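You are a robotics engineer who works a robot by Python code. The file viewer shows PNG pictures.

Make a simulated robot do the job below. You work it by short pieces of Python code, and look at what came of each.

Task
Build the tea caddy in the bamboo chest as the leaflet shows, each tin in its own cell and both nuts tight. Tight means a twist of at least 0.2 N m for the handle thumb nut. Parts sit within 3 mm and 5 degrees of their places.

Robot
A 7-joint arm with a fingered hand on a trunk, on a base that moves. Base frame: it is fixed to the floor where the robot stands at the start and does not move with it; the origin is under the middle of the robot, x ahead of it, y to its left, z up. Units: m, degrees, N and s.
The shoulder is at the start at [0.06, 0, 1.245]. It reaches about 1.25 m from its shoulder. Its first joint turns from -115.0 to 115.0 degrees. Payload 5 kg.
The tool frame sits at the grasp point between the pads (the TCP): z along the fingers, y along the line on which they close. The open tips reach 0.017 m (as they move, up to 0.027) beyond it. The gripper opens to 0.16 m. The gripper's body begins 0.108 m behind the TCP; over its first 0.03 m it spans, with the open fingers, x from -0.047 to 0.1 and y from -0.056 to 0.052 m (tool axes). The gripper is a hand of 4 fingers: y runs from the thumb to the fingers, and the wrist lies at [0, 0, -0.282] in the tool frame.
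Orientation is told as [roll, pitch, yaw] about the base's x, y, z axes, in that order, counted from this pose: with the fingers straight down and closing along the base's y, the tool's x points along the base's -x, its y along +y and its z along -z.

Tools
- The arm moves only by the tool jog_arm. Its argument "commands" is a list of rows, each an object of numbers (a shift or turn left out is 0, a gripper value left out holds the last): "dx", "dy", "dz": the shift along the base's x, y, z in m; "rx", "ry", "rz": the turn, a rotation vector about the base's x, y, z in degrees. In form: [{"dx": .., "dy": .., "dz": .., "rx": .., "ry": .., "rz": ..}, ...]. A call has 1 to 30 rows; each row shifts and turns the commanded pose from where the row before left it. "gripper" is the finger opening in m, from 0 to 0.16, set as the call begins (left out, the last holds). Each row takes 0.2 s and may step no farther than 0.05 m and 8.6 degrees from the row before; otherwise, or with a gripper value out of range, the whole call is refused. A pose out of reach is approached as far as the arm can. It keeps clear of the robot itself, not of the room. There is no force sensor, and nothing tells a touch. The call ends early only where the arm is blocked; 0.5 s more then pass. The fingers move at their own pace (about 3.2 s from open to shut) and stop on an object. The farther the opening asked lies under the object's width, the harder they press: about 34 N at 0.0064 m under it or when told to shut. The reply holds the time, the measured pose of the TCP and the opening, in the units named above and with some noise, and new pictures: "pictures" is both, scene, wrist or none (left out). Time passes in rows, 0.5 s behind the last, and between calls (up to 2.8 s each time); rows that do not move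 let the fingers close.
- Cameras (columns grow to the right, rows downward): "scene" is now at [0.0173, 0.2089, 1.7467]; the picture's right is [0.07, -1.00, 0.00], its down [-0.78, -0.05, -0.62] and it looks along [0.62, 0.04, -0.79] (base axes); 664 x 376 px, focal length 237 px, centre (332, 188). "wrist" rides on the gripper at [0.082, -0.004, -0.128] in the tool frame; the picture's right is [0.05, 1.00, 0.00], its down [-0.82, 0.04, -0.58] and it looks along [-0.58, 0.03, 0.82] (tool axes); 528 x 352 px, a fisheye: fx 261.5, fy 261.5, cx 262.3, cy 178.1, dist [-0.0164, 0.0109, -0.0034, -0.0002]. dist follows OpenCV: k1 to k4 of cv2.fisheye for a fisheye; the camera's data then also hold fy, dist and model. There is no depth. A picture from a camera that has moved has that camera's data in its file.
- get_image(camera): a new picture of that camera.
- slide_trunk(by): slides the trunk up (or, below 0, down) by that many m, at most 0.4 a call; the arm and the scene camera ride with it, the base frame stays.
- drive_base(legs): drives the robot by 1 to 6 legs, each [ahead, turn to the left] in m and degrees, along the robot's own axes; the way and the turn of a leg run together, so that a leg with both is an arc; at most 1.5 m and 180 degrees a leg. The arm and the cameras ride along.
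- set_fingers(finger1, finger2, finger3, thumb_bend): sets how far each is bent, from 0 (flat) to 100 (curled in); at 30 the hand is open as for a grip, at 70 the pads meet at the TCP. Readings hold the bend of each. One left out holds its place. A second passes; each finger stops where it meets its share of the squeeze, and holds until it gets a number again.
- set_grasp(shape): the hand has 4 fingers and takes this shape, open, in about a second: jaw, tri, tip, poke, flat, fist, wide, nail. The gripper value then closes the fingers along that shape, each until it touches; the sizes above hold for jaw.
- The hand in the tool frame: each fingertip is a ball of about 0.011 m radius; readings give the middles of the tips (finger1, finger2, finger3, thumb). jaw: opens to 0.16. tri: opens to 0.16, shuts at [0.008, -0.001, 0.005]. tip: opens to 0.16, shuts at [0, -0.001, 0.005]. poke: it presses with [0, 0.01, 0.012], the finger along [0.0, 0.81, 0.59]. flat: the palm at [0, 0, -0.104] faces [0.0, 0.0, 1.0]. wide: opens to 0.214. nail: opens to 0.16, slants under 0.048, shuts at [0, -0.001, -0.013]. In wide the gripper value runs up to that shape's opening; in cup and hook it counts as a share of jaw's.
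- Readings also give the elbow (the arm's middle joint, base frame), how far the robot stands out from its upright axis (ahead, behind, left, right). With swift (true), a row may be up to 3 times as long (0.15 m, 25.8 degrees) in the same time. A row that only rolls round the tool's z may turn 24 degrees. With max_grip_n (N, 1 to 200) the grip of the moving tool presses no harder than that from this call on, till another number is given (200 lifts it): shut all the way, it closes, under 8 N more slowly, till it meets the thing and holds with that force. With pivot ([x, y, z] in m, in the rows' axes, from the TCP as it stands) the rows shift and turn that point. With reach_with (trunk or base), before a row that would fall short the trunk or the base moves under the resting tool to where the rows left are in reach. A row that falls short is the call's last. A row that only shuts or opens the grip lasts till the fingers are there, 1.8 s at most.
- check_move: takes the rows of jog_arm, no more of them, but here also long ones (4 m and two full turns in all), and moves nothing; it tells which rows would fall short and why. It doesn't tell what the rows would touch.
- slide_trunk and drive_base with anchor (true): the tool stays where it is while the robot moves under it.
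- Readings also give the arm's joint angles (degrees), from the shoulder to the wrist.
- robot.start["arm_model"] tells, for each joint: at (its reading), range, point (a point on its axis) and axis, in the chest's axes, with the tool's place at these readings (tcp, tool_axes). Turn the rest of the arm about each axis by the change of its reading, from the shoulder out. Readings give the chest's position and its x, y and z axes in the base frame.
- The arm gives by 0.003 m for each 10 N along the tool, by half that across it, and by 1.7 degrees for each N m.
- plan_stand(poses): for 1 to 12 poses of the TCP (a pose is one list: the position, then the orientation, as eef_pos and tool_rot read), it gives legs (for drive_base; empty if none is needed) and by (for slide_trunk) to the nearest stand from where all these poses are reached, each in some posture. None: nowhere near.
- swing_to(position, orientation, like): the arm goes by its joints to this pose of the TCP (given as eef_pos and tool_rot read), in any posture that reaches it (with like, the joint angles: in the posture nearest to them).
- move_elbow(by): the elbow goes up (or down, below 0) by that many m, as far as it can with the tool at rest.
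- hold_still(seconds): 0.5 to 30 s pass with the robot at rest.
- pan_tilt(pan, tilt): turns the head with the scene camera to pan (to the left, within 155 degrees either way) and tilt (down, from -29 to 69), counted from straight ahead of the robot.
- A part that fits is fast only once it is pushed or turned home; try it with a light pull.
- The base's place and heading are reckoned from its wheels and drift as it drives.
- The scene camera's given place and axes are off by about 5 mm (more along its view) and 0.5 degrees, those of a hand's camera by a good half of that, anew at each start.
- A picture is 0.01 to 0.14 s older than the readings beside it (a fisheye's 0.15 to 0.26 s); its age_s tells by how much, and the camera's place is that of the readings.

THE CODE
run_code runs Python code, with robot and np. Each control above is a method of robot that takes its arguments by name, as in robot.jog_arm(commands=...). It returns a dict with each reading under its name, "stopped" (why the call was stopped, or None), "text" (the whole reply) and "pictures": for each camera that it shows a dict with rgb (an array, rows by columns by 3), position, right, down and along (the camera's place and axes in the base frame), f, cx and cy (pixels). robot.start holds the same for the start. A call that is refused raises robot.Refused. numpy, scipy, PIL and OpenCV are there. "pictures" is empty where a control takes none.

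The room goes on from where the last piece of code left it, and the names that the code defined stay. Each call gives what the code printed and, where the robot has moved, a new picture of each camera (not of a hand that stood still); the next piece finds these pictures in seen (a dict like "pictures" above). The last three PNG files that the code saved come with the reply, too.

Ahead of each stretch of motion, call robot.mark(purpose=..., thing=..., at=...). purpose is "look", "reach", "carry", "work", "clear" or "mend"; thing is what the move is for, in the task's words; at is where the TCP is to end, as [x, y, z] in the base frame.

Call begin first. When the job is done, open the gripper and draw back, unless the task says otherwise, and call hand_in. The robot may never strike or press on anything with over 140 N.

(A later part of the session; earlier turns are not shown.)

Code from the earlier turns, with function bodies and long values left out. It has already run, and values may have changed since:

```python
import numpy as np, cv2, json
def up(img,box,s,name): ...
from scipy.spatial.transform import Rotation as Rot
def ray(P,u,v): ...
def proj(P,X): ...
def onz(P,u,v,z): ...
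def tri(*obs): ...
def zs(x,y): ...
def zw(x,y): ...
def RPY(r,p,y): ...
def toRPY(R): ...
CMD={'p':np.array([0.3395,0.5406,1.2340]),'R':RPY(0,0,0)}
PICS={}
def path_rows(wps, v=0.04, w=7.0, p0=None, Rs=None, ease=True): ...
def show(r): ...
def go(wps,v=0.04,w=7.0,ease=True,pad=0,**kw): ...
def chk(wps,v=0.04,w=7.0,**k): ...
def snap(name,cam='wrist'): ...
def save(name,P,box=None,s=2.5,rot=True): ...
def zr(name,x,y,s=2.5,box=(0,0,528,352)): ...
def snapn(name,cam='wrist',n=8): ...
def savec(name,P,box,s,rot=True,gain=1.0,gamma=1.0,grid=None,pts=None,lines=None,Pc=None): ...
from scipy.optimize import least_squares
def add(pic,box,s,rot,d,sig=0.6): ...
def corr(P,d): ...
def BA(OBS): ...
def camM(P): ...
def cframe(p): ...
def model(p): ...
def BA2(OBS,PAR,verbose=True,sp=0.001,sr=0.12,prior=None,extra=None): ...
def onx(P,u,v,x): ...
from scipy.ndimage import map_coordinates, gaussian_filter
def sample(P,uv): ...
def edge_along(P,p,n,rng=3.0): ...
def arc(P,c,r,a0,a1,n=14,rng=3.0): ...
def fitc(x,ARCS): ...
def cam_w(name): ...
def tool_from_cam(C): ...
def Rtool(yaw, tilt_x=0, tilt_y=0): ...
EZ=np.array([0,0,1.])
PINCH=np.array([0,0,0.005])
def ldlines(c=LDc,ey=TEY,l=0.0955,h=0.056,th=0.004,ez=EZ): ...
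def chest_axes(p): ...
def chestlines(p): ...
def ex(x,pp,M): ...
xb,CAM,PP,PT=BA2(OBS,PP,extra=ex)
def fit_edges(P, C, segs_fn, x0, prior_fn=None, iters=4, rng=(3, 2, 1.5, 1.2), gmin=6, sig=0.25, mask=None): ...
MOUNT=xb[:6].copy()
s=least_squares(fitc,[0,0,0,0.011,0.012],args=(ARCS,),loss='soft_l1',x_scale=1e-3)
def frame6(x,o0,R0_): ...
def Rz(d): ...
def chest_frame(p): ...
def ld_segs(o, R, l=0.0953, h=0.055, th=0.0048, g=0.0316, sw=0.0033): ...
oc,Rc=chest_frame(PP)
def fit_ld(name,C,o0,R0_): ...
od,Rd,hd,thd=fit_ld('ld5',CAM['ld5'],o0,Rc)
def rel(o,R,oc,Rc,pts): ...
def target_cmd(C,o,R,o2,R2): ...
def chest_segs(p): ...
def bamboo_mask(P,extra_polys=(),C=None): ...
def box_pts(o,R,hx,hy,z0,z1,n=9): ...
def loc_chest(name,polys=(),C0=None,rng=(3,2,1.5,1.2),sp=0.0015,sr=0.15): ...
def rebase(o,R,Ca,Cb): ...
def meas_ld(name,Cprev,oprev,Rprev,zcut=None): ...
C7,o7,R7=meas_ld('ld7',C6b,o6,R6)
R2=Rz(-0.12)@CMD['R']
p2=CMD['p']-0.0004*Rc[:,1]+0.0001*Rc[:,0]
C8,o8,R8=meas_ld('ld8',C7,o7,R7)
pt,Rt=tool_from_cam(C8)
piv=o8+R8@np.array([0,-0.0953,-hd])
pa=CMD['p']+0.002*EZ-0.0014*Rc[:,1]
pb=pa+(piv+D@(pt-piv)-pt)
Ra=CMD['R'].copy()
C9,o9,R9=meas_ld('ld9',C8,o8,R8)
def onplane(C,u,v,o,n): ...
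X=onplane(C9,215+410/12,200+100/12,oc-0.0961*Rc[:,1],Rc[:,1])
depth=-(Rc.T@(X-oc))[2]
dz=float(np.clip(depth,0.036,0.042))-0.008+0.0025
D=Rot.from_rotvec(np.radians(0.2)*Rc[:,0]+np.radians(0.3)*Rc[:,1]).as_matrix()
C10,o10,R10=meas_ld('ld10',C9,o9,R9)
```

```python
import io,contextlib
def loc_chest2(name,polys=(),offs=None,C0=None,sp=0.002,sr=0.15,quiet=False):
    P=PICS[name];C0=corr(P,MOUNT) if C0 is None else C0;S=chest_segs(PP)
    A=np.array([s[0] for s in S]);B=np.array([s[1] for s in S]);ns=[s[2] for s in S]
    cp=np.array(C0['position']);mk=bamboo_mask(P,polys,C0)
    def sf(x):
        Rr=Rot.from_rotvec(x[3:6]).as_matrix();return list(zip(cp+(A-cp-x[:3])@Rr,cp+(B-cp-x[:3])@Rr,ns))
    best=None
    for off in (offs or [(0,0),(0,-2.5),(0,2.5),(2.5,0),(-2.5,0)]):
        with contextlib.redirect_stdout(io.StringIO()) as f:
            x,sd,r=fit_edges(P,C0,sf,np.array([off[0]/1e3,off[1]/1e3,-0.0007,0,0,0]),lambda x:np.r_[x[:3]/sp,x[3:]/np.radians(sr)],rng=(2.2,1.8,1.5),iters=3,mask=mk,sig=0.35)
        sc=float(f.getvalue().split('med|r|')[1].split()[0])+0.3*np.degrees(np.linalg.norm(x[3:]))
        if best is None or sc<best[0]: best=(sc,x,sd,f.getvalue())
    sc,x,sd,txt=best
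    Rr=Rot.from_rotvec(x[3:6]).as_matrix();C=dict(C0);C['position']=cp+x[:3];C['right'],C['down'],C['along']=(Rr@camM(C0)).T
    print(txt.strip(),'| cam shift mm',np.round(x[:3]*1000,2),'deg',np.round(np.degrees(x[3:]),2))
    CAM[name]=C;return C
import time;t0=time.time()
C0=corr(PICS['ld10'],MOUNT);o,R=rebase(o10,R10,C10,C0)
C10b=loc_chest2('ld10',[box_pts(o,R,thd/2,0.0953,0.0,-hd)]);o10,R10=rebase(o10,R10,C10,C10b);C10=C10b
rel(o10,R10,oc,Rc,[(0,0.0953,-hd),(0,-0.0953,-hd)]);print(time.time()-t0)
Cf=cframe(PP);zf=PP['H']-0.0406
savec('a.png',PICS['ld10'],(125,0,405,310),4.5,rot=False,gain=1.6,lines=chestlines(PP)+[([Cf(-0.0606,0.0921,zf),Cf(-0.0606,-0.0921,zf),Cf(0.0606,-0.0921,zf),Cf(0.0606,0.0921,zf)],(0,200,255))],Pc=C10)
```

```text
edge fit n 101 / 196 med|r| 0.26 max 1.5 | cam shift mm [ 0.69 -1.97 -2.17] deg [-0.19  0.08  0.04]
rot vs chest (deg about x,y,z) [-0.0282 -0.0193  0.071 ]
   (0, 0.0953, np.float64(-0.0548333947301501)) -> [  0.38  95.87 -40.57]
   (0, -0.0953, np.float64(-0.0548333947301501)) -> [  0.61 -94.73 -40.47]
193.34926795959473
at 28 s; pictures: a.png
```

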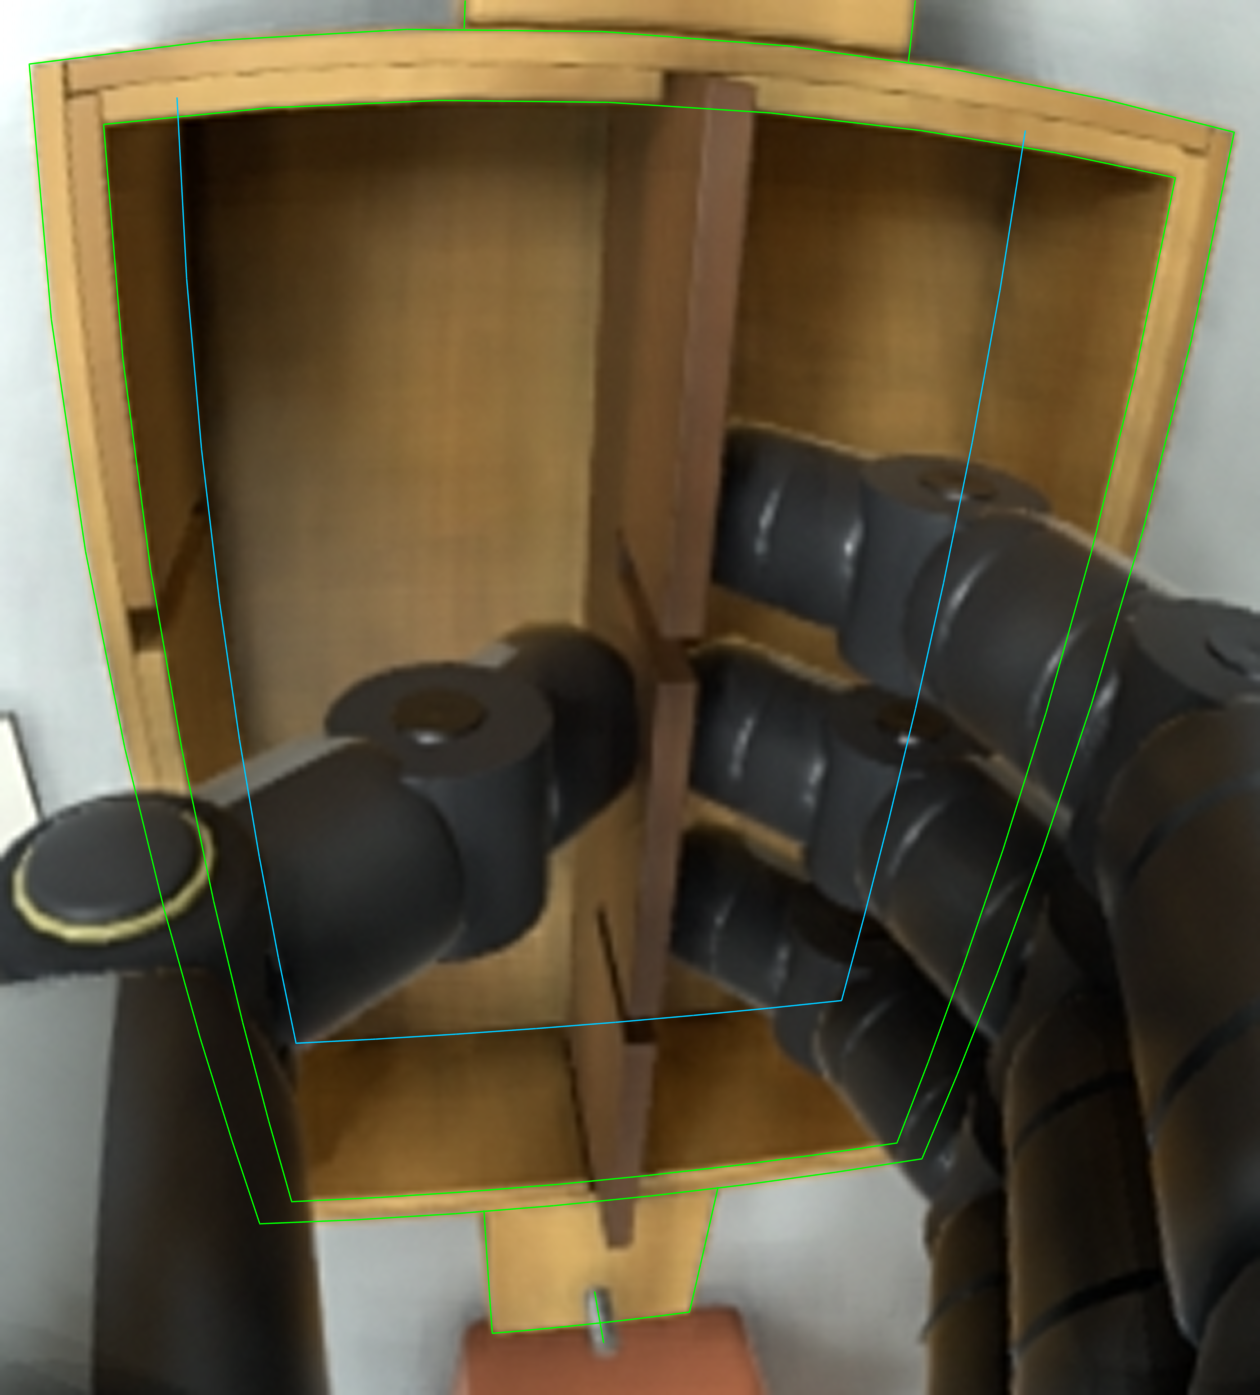

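```python
from scipy.ndimage import spline_filter
def sample(P,uv):
    if '_sp' not in P or P['_spid'] is not P['rgb']:
        im=np.asarray(P['rgb'],np.float64);P['_sp']=[spline_filter(im[...,c],3,mode='nearest') for c in range(3)];P['_spid']=P['rgb']
    return np.stack([map_coordinates(P['_sp'][c],[uv[...,1]-.5,uv[...,0]-.5],order=3,mode='nearest',prefilter=False) for c in range(3)],-1)
def edges_along(P,uv,N,rng):
    t=np.arange(-rng-0.5,rng+0.51,0.125); v=sample(P,uv[:,None,:]+t[None,:,None]*N[:,None,:])
    g=np.linalg.norm(v[:,8:]-v[:,:-8],axis=2); tt=t[4:-4]; i=np.argmax(g,1)
    return uv+tt[i][:,None]*N,g[np.arange(len(i)),i]
def segs2pts(S):
    A=np.array([s[0] for s in S]);B=np.array([s[1] for s in S]);n=np.array([s[2] for s in S])
    idx=np.repeat(np.arange(len(S)),n);f=np.concatenate([(np.arange(k)+.5)/k for k in n])
    D=(B-A)[idx];return A[idx]+f[:,None]*D,D/np.linalg.norm(D,axis=1)[:,None]
def fit_pts(P,C,pts,x0,prior_fn=None,iters=4,rng=(3,2,1.5,1.2),gmin=6,sig=0.25,mask=None):
    x=np.array(x0,float)
    for it in range(iters):
        X,D=pts(x);uv=proj(C,X);t=proj(C,X+1e-4*D)-uv;t/=np.linalg.norm(t,axis=1)[:,None];N=np.stack([-t[:,1],t[:,0]],1)
        Q,g=edges_along(P,uv,N,rng[min(it,len(rng)-1)]);ok=g>gmin
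        ok&=(uv[:,0]>1)&(uv[:,0]<P['rgb'].shape[1]-1)&(uv[:,1]>1)&(uv[:,1]<P['rgb'].shape[0]-1)
        if mask is not None: ok&=mask(uv)
        def f(x):
            r=(np.sum((proj(C,pts(x)[0])-Q)*N,1)/sig)[ok]
            return np.r_[np.sign(r)*np.sqrt(2*(np.sqrt(1+r*r)-1)),prior_fn(x) if prior_fn else []]
        s=least_squares(f,x,x_scale=1e-3,max_nfev=25);x=s.x
    r=np.sum((proj(C,pts(x)[0])-Q)*N,1);r[~ok]=np.nan
    sd=np.sqrt(np.diag(np.linalg.pinv(s.jac.T@s.jac)))
    return x,sd,r
def fit_edges(P,C,segs_fn,x0,prior_fn=None,**k):
    x,sd,r=fit_pts(P,C,lambda x:segs2pts(segs_fn(x)),x0,prior_fn,**k)
    print('edge fit n',np.isfinite(r).sum(),'/',len(r),'med|r|',np.nanmedian(np.abs(r)).round(2));return x,sd,r
def loc_cam(name,S,mk,offs=None,C0=None,sp=0.002,sr=0.15):
    P=PICS[name];C0=corr(P,MOUNT) if C0 is None else C0;X0,D0=segs2pts(S);cp=np.array(C0['position'])
    def pf(x):
        Rr=Rot.from_rotvec(x[3:6]).as_matrix();return cp+(X0-cp-x[:3])@Rr,D0@Rr
    best=None
    for off in (offs or [(a,b) for a in (0,-2.2,2.2) for b in (0,-2.2,2.2)]):
        x,sd,r=fit_pts(P,C0,pf,np.array([off[0]/1e3,off[1]/1e3,-0.0007,0,0,0]),lambda x:np.r_[x[:3]/sp,x[3:]/np.radians(sr)],rng=(2.2,1.8,1.5),iters=3,mask=mk,sig=0.35)
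        sc=np.nanmean(np.minimum(np.abs(r),0.8))+0.2*np.degrees(np.linalg.norm(x[3:]))
        if best is None or sc<best[0]: best=(sc,x,sd,r)
    sc,x,sd,r=best
    Rr=Rot.from_rotvec(x[3:6]).as_matrix();C=dict(C0);C['position']=cp+x[:3];C['right'],C['down'],C['along']=(Rr@camM(C0)).T
    print(name,'n',np.isfinite(r).sum(),'med',np.nanmedian(np.abs(r)).round(2),'| cam shift mm',np.round(x[:3]*1000,2),'deg',np.round(np.degrees(x[3:]),2),'sd',np.round(sd[:3]*1000,2))
    CAM[name]=C;return C
def loc_chest(name,polys=(),extra=[],**k):
    C0=corr(PICS[name],MOUNT);return loc_cam(name,chest_segs(PP)+extra,bamboo_mask(PICS[name],polys,C0),**k)
t0=time.time();loc_chest('ld10',[box_pts(o10,R10,thd/2,0.0953,0.0,-hd)]);print(time.time()-t0)
robot.mark(purpose='work',thing='long divider',at=list(map(float,CMD['p']-0.003*EZ)))
go([(CMD['p']-0.003*EZ,None)])
ta=np.radians(PP['tyaw']);TEX=np.array([np.cos(ta),np.sin(ta),0]);TEY=np.array([-np.sin(ta),np.cos(ta),0]);RT=Rz(PP['tyaw'])
robot.mark(purpose='clear',thing='long divider',at=list(map(float,CMD['p']+0.06*EZ)))
r=robot.jog_arm(commands=[dict(dx=0.0)],gripper=0.019);show(r)
Ac=np.array([PP['ax'],PP['ay'],PP['ctop']]);RgA=Rtool(-90+PP['tyaw'],-7)
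OFF=np.array([0.004,0.0005,0.0])
pgA=Ac+0.0165*TEY-0.008*EZ-RgA@PINCH
p0=CMD['p'].copy()
go([(p0+0.055*EZ,None)],v=0.025)
snapn('ld11',n=4)
robot.mark(purpose='reach',thing='cross divider',at=list(map(float,pgA-OFF)))
go([(np.array([0.68,0.12,1.03]),RgA),(pgA-OFF+0.065*EZ-0.02*TEY,RgA),(pgA-OFF+0.026*EZ,RgA)],v=0.04,pad=1)
snapn('A1')
C=cam_w('A1');p,R=tool_from_cam(C);print(p,toRPY(R),p-CMD['p'])
savec('a.png',PICS['A1'],(60,0,440,300),3.5,rot=False,gain=1.3,lines=ldlines(Ac,TEY,0.0639,0.055,0.0048),Pc=C)
savec('b.png',PICS['ld11'],(130,0,400,300),3.5,rot=False,gain=1.3)
```

```text
ld10 n 103 med 0.25 | cam shift mm [ 0.68 -1.96 -2.19] deg [-0.19  0.08  0.04] sd [0.27 0.1  0.14]
1.3425767421722412
t 29.0 pos [0.6996, 0.0135, 0.9518] rot [9.6, -2.4, -86.4] w 0.0033 | err mm [0.2 1.1 4.9] | q [2.5, 37.4, 5.8, 114.6, -17.5, 19.1, 14.2] | stopped None
t 30.4 pos [0.6982, 0.0134, 0.948] rot [9.6, -2.6, -86.4] w 0.0199 | err mm [-1.2  1.   1.1] | q [2.2, 37.8, 5.5, 114.6, -17.7, 18.8, 14.4] | stopped None
t 31.5 pos [0.6999, 0.0147, 1.0023] rot [9.6, -2.6, -86.4] w 0.0199 | err mm [0.5 2.3 0.4] | q [4.0, 32.7, 7.7, 114.5, -16.0, 24.2, 12.5] | stopped None
t 34.0 pos [0.6251, 0.2983, 0.9859] rot [7.1, -0.1, -86.9] w 0.0199 | err mm [0.  1.1 1.9] | q [-23.8, 35.3, 6.8, 112.2, -15.5, 27.2, 39.5] | stopped None
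[0.6288 0.299  0.9842] [  7.1785   0.0001 -86.7709] [0.0037 0.0018 0.0002]
at 34 s; pictures: scene, wrist, a.png, b.png
```

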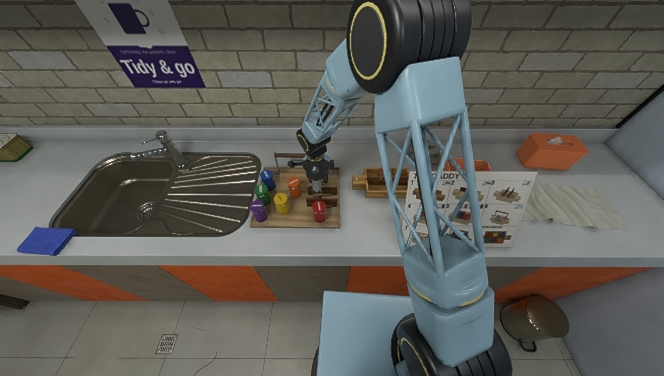

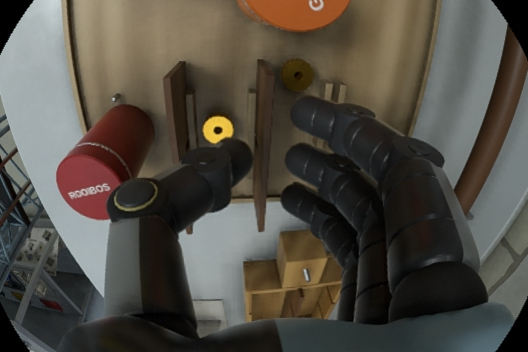

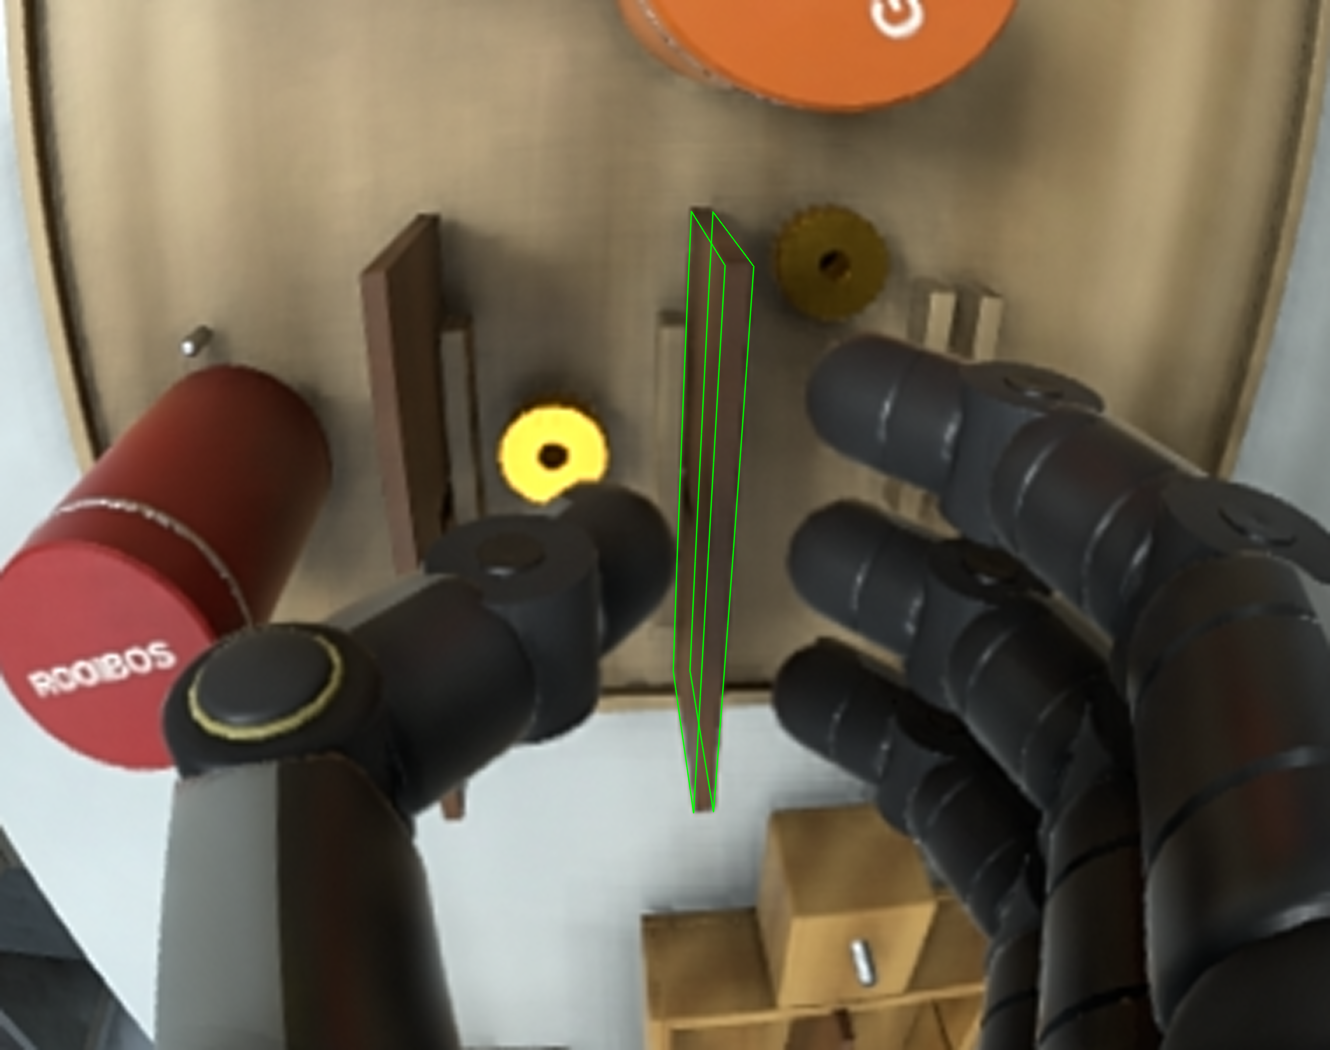

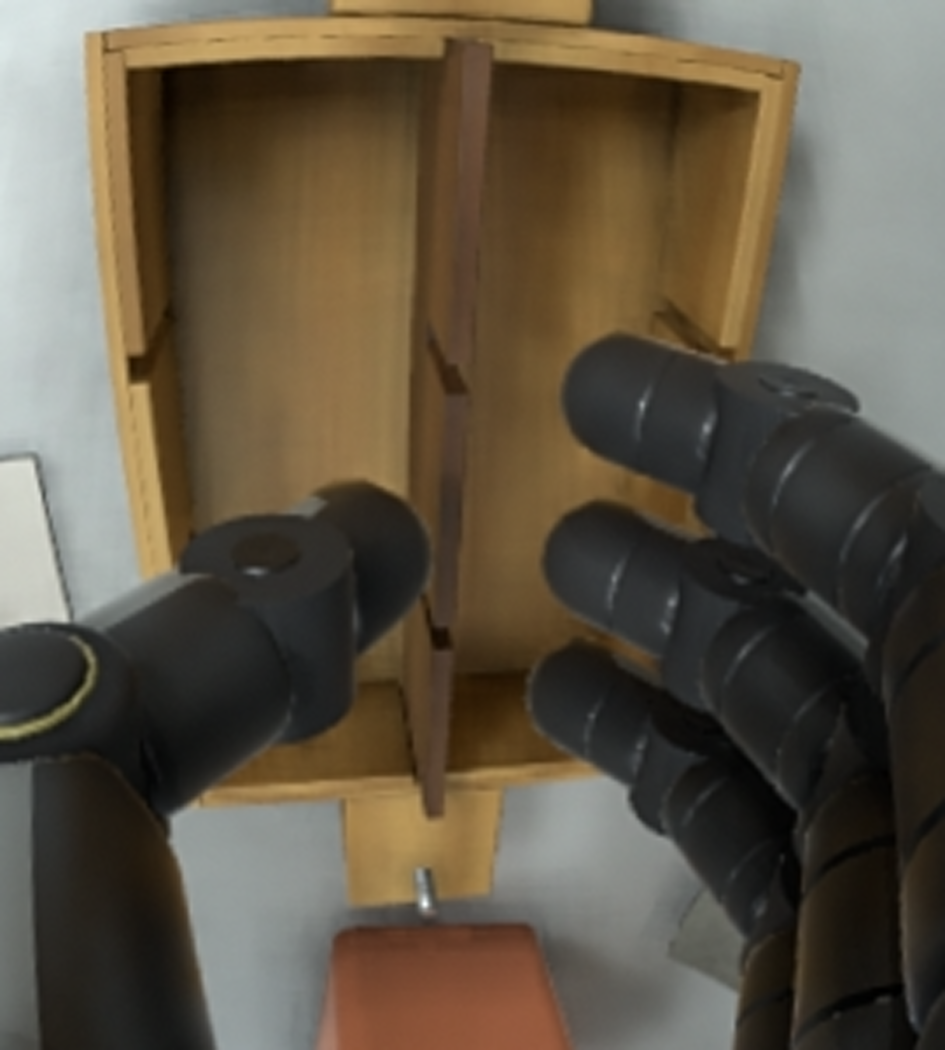

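```python
OFF=np.array([0.0037,0.0018,0.0002])
go([(pgA-OFF,RgA)],v=0.012)
r=robot.jog_arm(commands=[dict(dx=0.0)],gripper=0.0,max_grip_n=25);show(r);print(r['fingertips'])
snapn('A2',n=4)
# target: right pair of grooves; divider frame: x across, y along (toward the camera side), z up
RA_t=Rc@Rz(-90);oA_t=oc-PP['g']*Rc[:,1]+EZ*(0.055-0.0406)
D=RA_t@RT.T
hover=0.0406+0.025
pA=oA_t+D@(pgA-Ac)+hover*EZ;RhA=D@RgA
OFFc=np.array([0.001,0.0,0.0])
print(pA,toRPY(RhA))
wps=[(CMD['p']+0.02*EZ,RgA),(CMD['p']+0.075*EZ,RgA)]
mid=np.array([0.685,0.13,1.045])
chk(wps+[(mid,Rz(-45)@RgA),(pA-OFFc+0.01*EZ+0.03*Rc[:,1],RhA),(pA-OFFc,RhA)])
savec('a.png',PICS['A2'],(60,0,440,300),3.5,rot=False,gain=1.3,lines=ldlines(Ac,TEY,0.0639,0.055,0.0048),Pc=cam_w('A2'))
```

```text
t 35.0 pos [0.6251, 0.2983, 0.9577] rot [7.0, -0.1, -86.9] w 0.0199 | err mm [-0.3  2.4 -0.1] | q [-24.5, 37.8, 5.8, 112.2, -16.0, 24.6, 40.1] | stopped None
t 36.6 pos [0.6251, 0.2985, 0.9579] rot [7.1, -0.1, -86.9] w 0.0013 | err mm [-0.3  2.6  0.1] | q [-24.5, 37.8, 5.8, 112.3, -16.0, 24.6, 40.1] | stopped None
[[0.0293, 0.0098, 0.0061], [-0.0005, 0.0094, 0.0057], [-0.0305, 0.0101, 0.0058], [0.0002, -0.0125, 0.0034]]
[ 0.7218 -0.0328  1.0238] [   7.        0.     -176.5012]
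9 every row is in reach
fingertips at the last pose, as now bent (base frame): [[0.751, -0.04, 1.02], [0.721, -0.041, 1.02], [0.691, -0.043, 1.02], [0.72, -0.019, 1.019]]
at 37 s; pictures: scene, wrist, a.png
```

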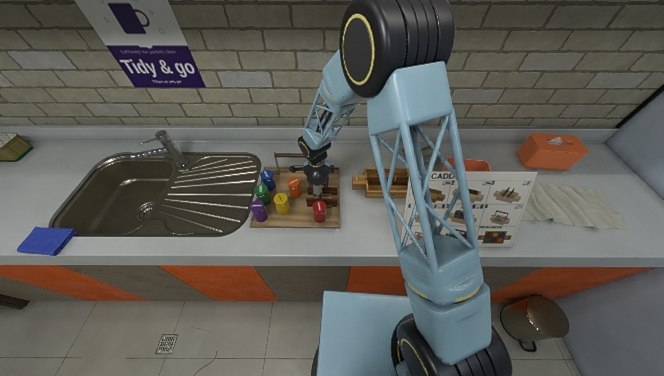

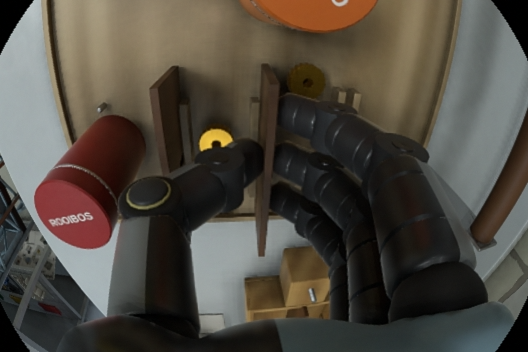

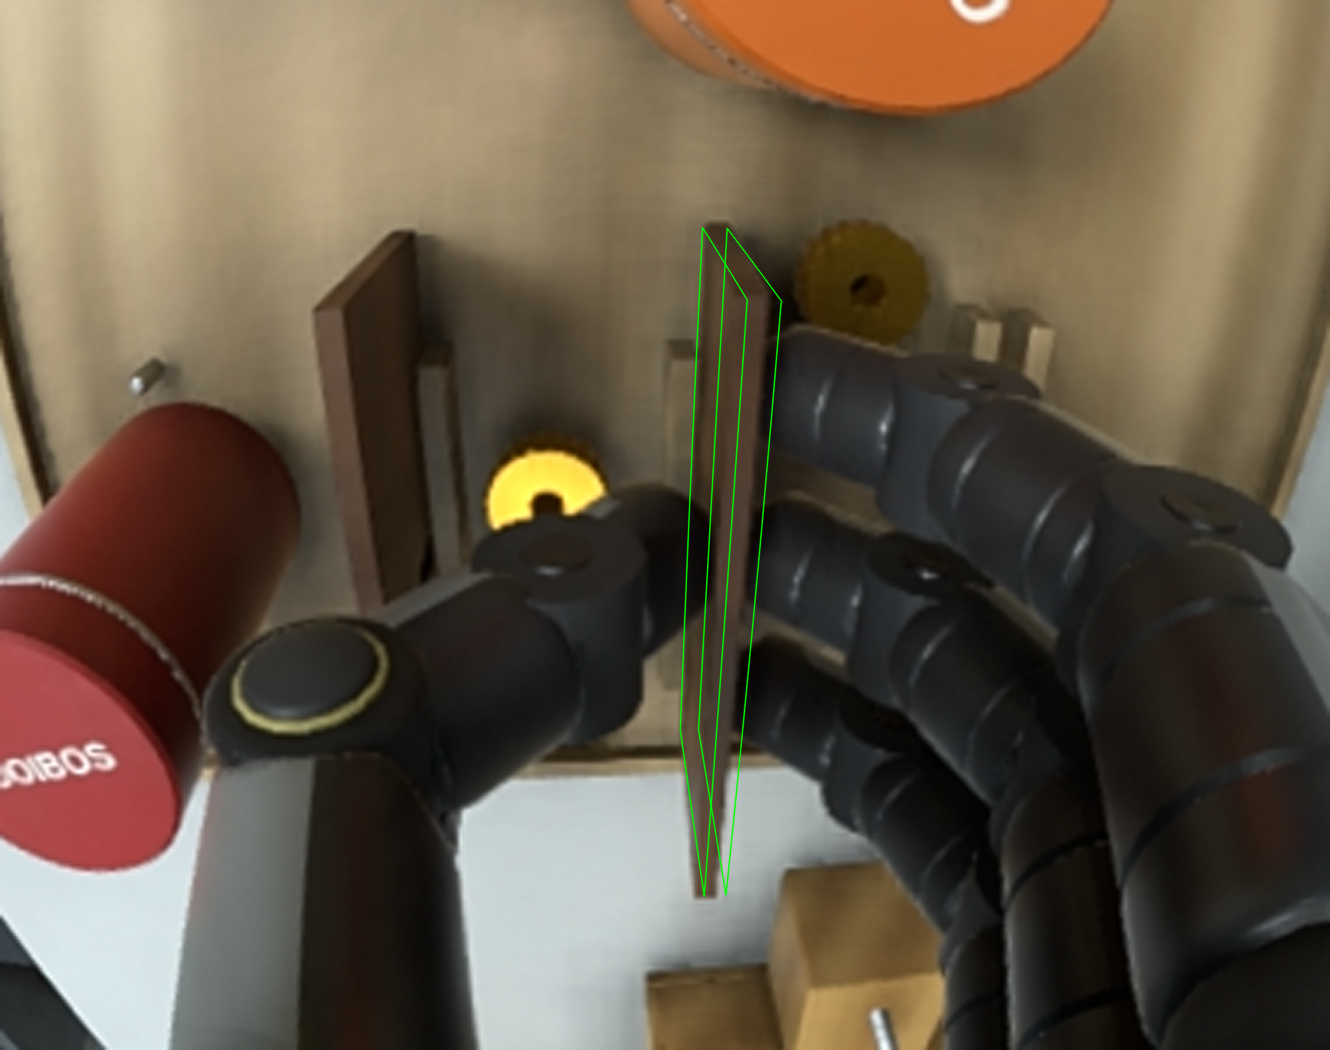

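```python
robot.mark(purpose='carry',thing='cross divider',at=list(map(float,pA-hover*EZ)))
go([(CMD['p']+0.016*EZ,RgA)],v=0.008)
r=go([(CMD['p']+0.062*EZ,RgA),(mid,Rz(-45)@RgA),(pA-OFFc+0.01*EZ+0.03*Rc[:,1],RhA),(pA-OFFc,RhA)],v=0.035,w=8,pad=1);print(r['fingertips'])
snapn('A3')
C=cam_w('A3');p,R=tool_from_cam(C);print(p,toRPY(R),p-CMD['p'])
savec('a.png',PICS['A3'],(100,0,480,300),4,rot=False,gain=1.3,lines=chestlines(PP),Pc=C)
```

```text
t 37.4 pos [0.6248, 0.2971, 0.974] rot [7.1, 0.0, -86.9] w 0.0013 | err mm [-0.6  1.2  0.2] | q [-24.1, 36.1, 6.3, 112.4, -15.5, 26.1, 39.6] | stopped None
t 40.8 pos [0.7198, -0.0316, 1.0254] rot [6.8, 0.0, -176.5] w 0.0014 | err mm [-1.   1.2  1.6] | q [-12.7, 36.7, -16.6, 103.6, 4.6, 40.5, 82.3] | stopped None
[[0.0293, 0.0098, 0.0061], [-0.0005, 0.0094, 0.0057], [-0.0305, 0.0101, 0.0058], [0.0005, -0.0133, 0.0023]]
[ 0.7208 -0.0372  1.0245] [   6.9798   -0.1162 -176.3937] [-0.     -0.0044  0.0008]
at 41 s; pictures: scene, wrist, a.png
```

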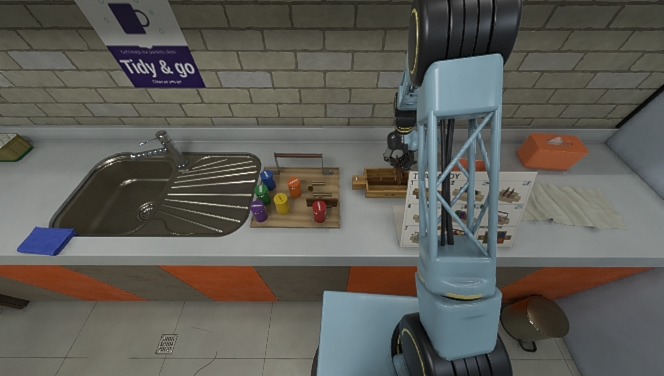

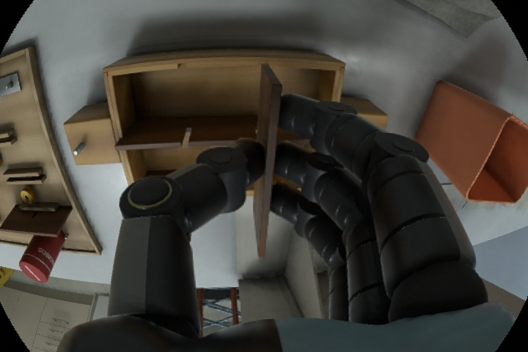

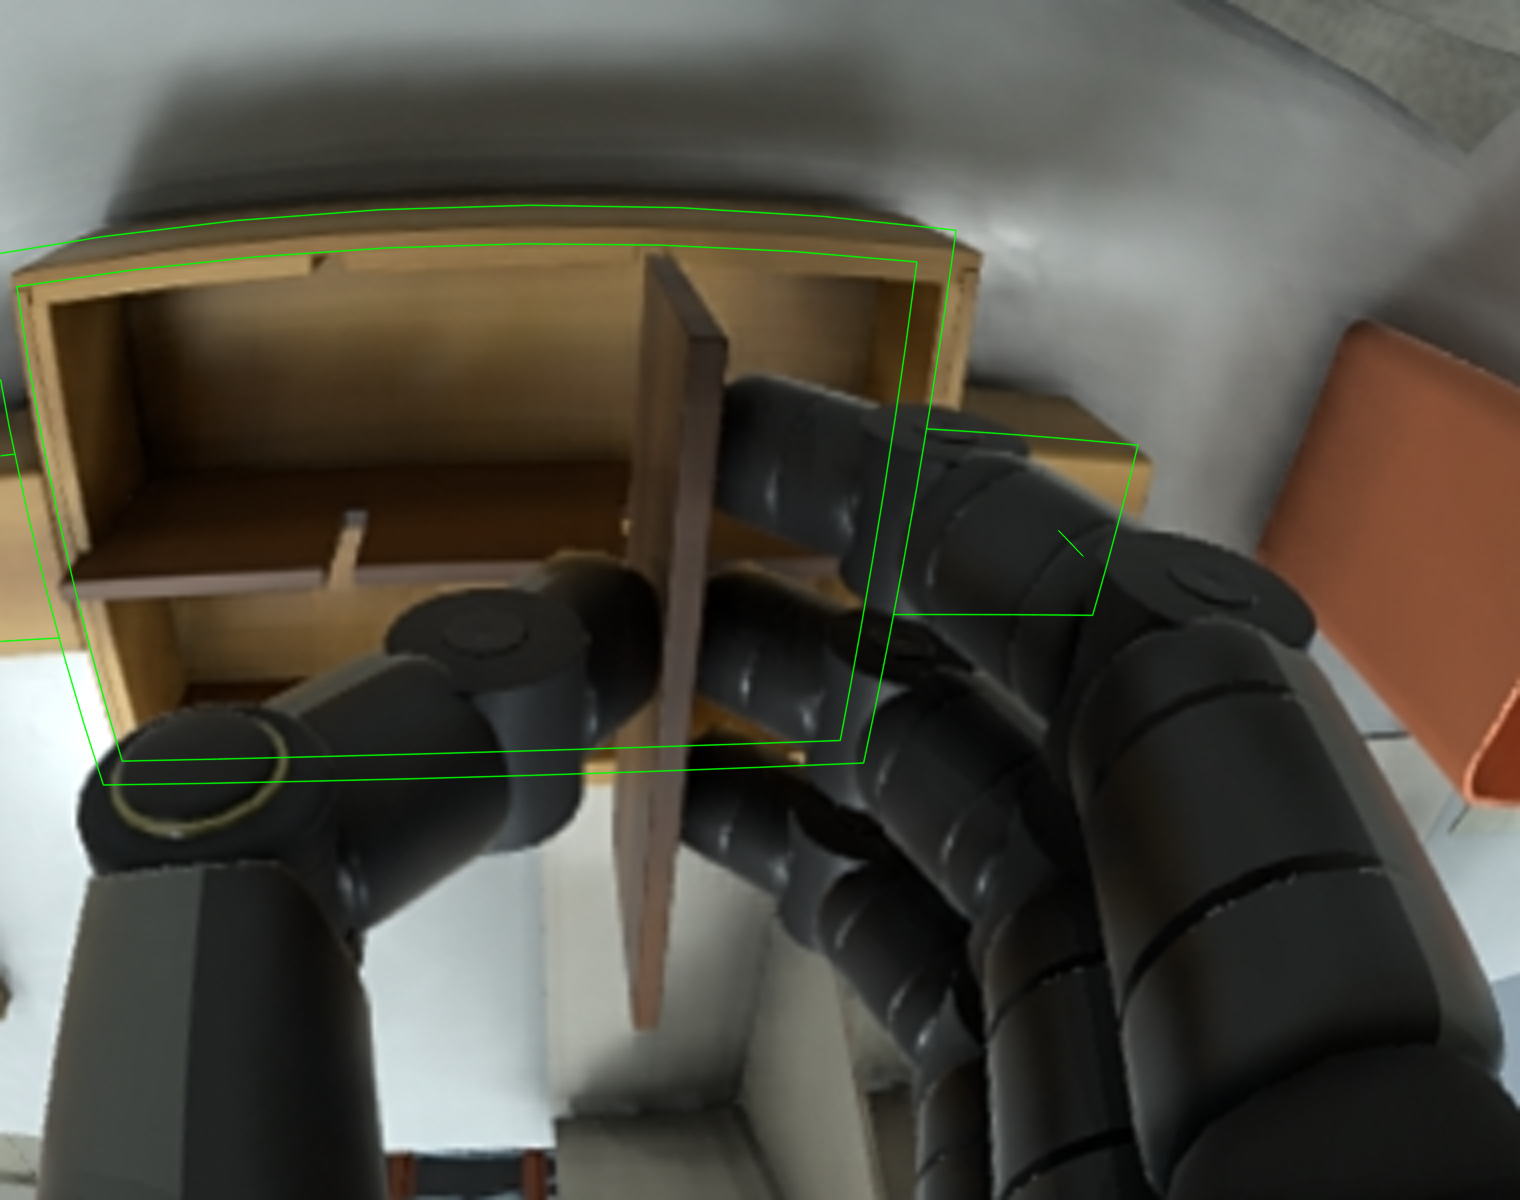

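```python
MOUNT2=np.r_[s.x[:3],xb[3:6]] if len(s.x)==5 else None
print(MOUNT2)
WOFF=np.array([0.0031,-0.0012,-0.0008])
def cam0(name):
    C=corr(PICS[name],MOUNT2);C['position']=C['position']+WOFF;return C
for n in ('tray1','chest1','ld1','ld2','ld4','ld5','ld6','ld7','ld8','ld9','ld10'):
    print(n,np.round((CAM[n]['position']-corr(PICS[n],MOUNT2)['position'])*1000,1))
def ld_static_segs():
    o=oc+EZ*(0.055-0.0406)+Rc@np.array([0.0004,0.0003,0]);F=lambda a,b,c:o+Rc@np.array([a,b,c]);S=[]
    return S
def loc_chest(name,polys=(),extra=[],**k):
    C0=cam0(name);return loc_cam(name,chest_segs(PP)+extra,bamboo_mask(PICS[name],polys,C0),C0=C0,**k)
CL=0.0637
C0=cam0('A3');pt,Rt=tool_from_cam(C0)
oA=pt+(Rt@RgA.T)@(Ac-pgA);RA=(Rt@RgA.T)@RT
C=loc_chest('A3',[box_pts(oA,RA,0.004,CL,0,-0.055)]);oA,RA=rebase(oA,RA,C0,C)
def cd_segs(o,R,l=CL,h=0.055,th=0.0048):
    F=lambda a,b,c:o+R@np.array([a,b,c]);t=th/2
    return [(F(t,l-0.001,0),F(t,0.03,0),8),(F(t,0.03,0),F(t,-l+0.002,0),16),(F(-t,l-0.002,-h),F(-t,0.008,-h),10),(F(-t,-0.03,-h),F(-t,-l+0.003,-h),6),
            (F(-t,-l,-h+0.008),F(-t,-l,-0.003),8),(F(-t*.6,-l,0),F(t*.6,-l,0),3),(F(-t*.6,l,-h),F(t*.6,l,-h),3),(F(t,l,-0.004),F(t,l,-h+0.004),8),
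            (F(-t*.6,l,0),F(t*.6,l,0),3),(F(-t,l-0.002,0),F(-t,0.03,0),6)]
def fit_cd(name,C,o0,R0_,segs=cd_segs,rng=(4,3,2,1.5),sig6=(0.003,0.003,0.003,0.05,0.1,0.05),mask=None):
    x,sd,r=fit_edges(PICS[name],C,lambda x:segs(*frame6(x,o0,R0_)),np.zeros(6),lambda x:x/np.array(sig6),rng=rng,gmin=4,mask=mask)
    print(np.round(x[:3]*1000,2),np.degrees(x[3:6]),'sd',np.round(sd[:3]*1000,2),np.degrees(sd[3:6]));print(np.round(r,1))
    return frame6(x,o0,R0_)
oA,RA=fit_cd('A3',C,oA,RA)
oAr=oc-PP['g']*Rc[:,1]
rel(oA,RA,oAr,RA_t,[(0,CL,-0.055),(0,-CL,-0.055),(0,0,0)])
savec('a.png',PICS['A3'],(60,30,400,280),4.5,rot=False,gain=1.5,lines=chestlines(PP)+[([a,b],(255,0,0)) for a,b,n in cd_segs(oA,RA)],Pc=C)
```

```text
[-0.0036  0.0012  0.0014 -0.0006 -0.0074  0.0014]
tray1 [-1.8  5.5  0.7]
chest1 [ 0.7  3.3 -1.2]
ld1 [ 3.7  0.8 -0.5]
ld2 [ 3.9 -0.2 -0.9]
ld4 [ 4.2 -0.1 -0.9]
ld5 [ 3.9  1.3 -1.9]
ld6 [ 3.3 -0.3 -2.1]
ld7 [ 3.6 -1.6 -0.3]
ld8 [ 3.2 -1.5 -1.5]
ld9 [ 2.9 -1.8 -1.7]
ld10 [ 4.6 -1.5 -2.8]
A3 n 93 med 0.22 | cam shift mm [1.42 3.38 0.03] deg [ 0.19 -0.05 -0.12] sd [0.42 0.42 0.23]
edge fit n 71 / 71 med|r| 0.23
[-2.28  1.45  2.55] [-0.2294 -0.9426 -0.9497] sd [0.05 0.08 0.22] [0.1169 0.075  0.041 ]
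[ 0.6  0.1 -0.  -0.3  0.2 -0.1 -0.8 -0.3 -0.4 -0.   0.1 -0.3 -0.6 -0.1 -0.3  0.1 -0.1  0.3 -0.4  0.   0.1  0.   0.5  0.1  0.2  0.6  0.3  0.5  1.1  0.1 -0.2
 -0.4 -0.6 -1.   1.5 -0.5  0.3 -0.1 -0.2 -0.1  0.1  0.  -0.2  0.5  0.1  0.   0.1 -0.1 -0.1 -0.1  0.1  0.4  0.2  0.1  0.4  0.3  0.2  0.   0.2  0.   0.   0.2
 -0.   0.1  0.2 -0.1  0.6  0.4  0.9  0.5  0.2]
rot vs chest (deg about x,y,z) [-0.2873 -0.732  -0.9592]
   (0, 0.0637, -0.055) -> [-2.56 68.07 27.87]
   (0, -0.0637, -0.055) -> [ -4.7  -59.31  28.49]
   (0, 0, 0) -> [-4.33  4.66 83.17]
at 41 s; pictures: a.png
```

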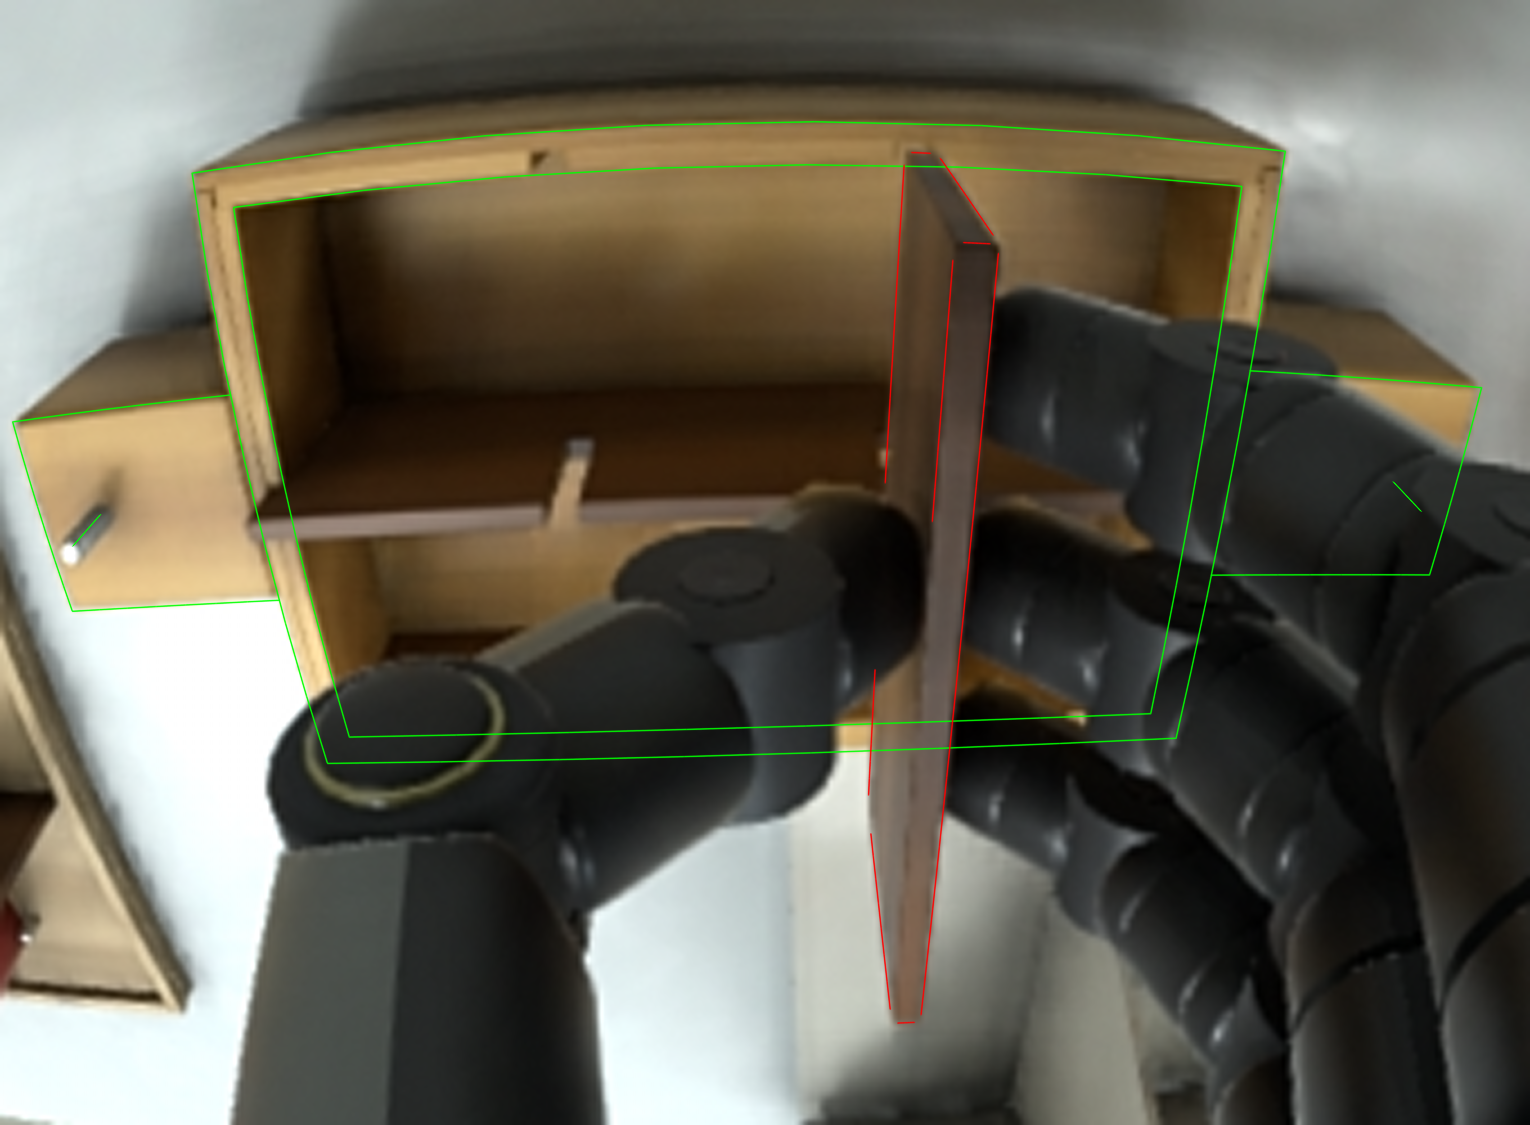

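```python
WOFF=np.array([0.0038,0.0,-0.001])
def meas_cd(name,Cprev,oprev,Rprev,oref,Rref,segs=cd_segs,mask=None,**k):
    snapn(name,n=6)
    C0=cam0(name);o,R=rebase(oprev,Rprev,Cprev,C0)
    C=loc_chest(name,[box_pts(o,R,0.0028,CL,0,-0.055)],**k);o,R=rebase(o,R,C0,C)
    with contextlib.redirect_stdout(io.StringIO()) as f: o,R=fit_cd(name,C,o,R,segs,rng=(2.5,2,1.5),mask=mask)
    print('\n'.join(f.getvalue().split('\n')[:2]))
    rel(o,R,oref,Rref,[(0,CL,-0.055),(0,-CL,-0.055)])
    return C,o,R
p2,R2=target_cmd(C,oA,RA,oAr+EZ*(0.055+0.0175),RA_t);print((p2-CMD['p'])*1000,toRPY(R2))
go([(p2,R2)],v=0.006,pad=1)
CA4,oA4,RA4=meas_cd('A4',C,oA,RA,oAr,RA_t)
savec('a.png',PICS['A4'],(130,30,400,280),5,rot=False,gain=1.6,lines=chestlines(PP)+[([a,b],(255,0,0)) for a,b,n in cd_segs(oA4,RA4)],Pc=CA4)
```

```text
[ -4.3582  -4.2778 -10.6184] [   6.2704    0.2934 -175.5439]
t 42.0 pos [0.7162, -0.0359, 1.0137] rot [6.3, 0.4, -175.6] w 0.0015 | err mm [-0.3  1.2  0.5] | q [-11.4, 36.9, -15.6, 105.0, 5.2, 38.2, 80.3] | stopped None
A4 n 99 med 0.18 | cam shift mm [ 1.06 -2.53 -1.91] deg [ 0.02 -0.06 -0.02] sd [0.37 0.41 0.21]
edge fit n 71 / 71 med|r| 0.24
[ 0.03 -0.   -0.14] [ 0.4006 -0.0188  0.3884] sd [0.05 0.08 0.22] [0.1198 0.0716 0.0417]
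rot vs chest (deg about x,y,z) [ 0.629  -0.2053  0.5826]
   (0, 0.0637, -0.055) -> [ 4.29 64.24 15.97]
   (0, -0.0637, -0.055) -> [  5.59 -63.15  14.57]
at 42 s; pictures: scene, wrist, a.png
```

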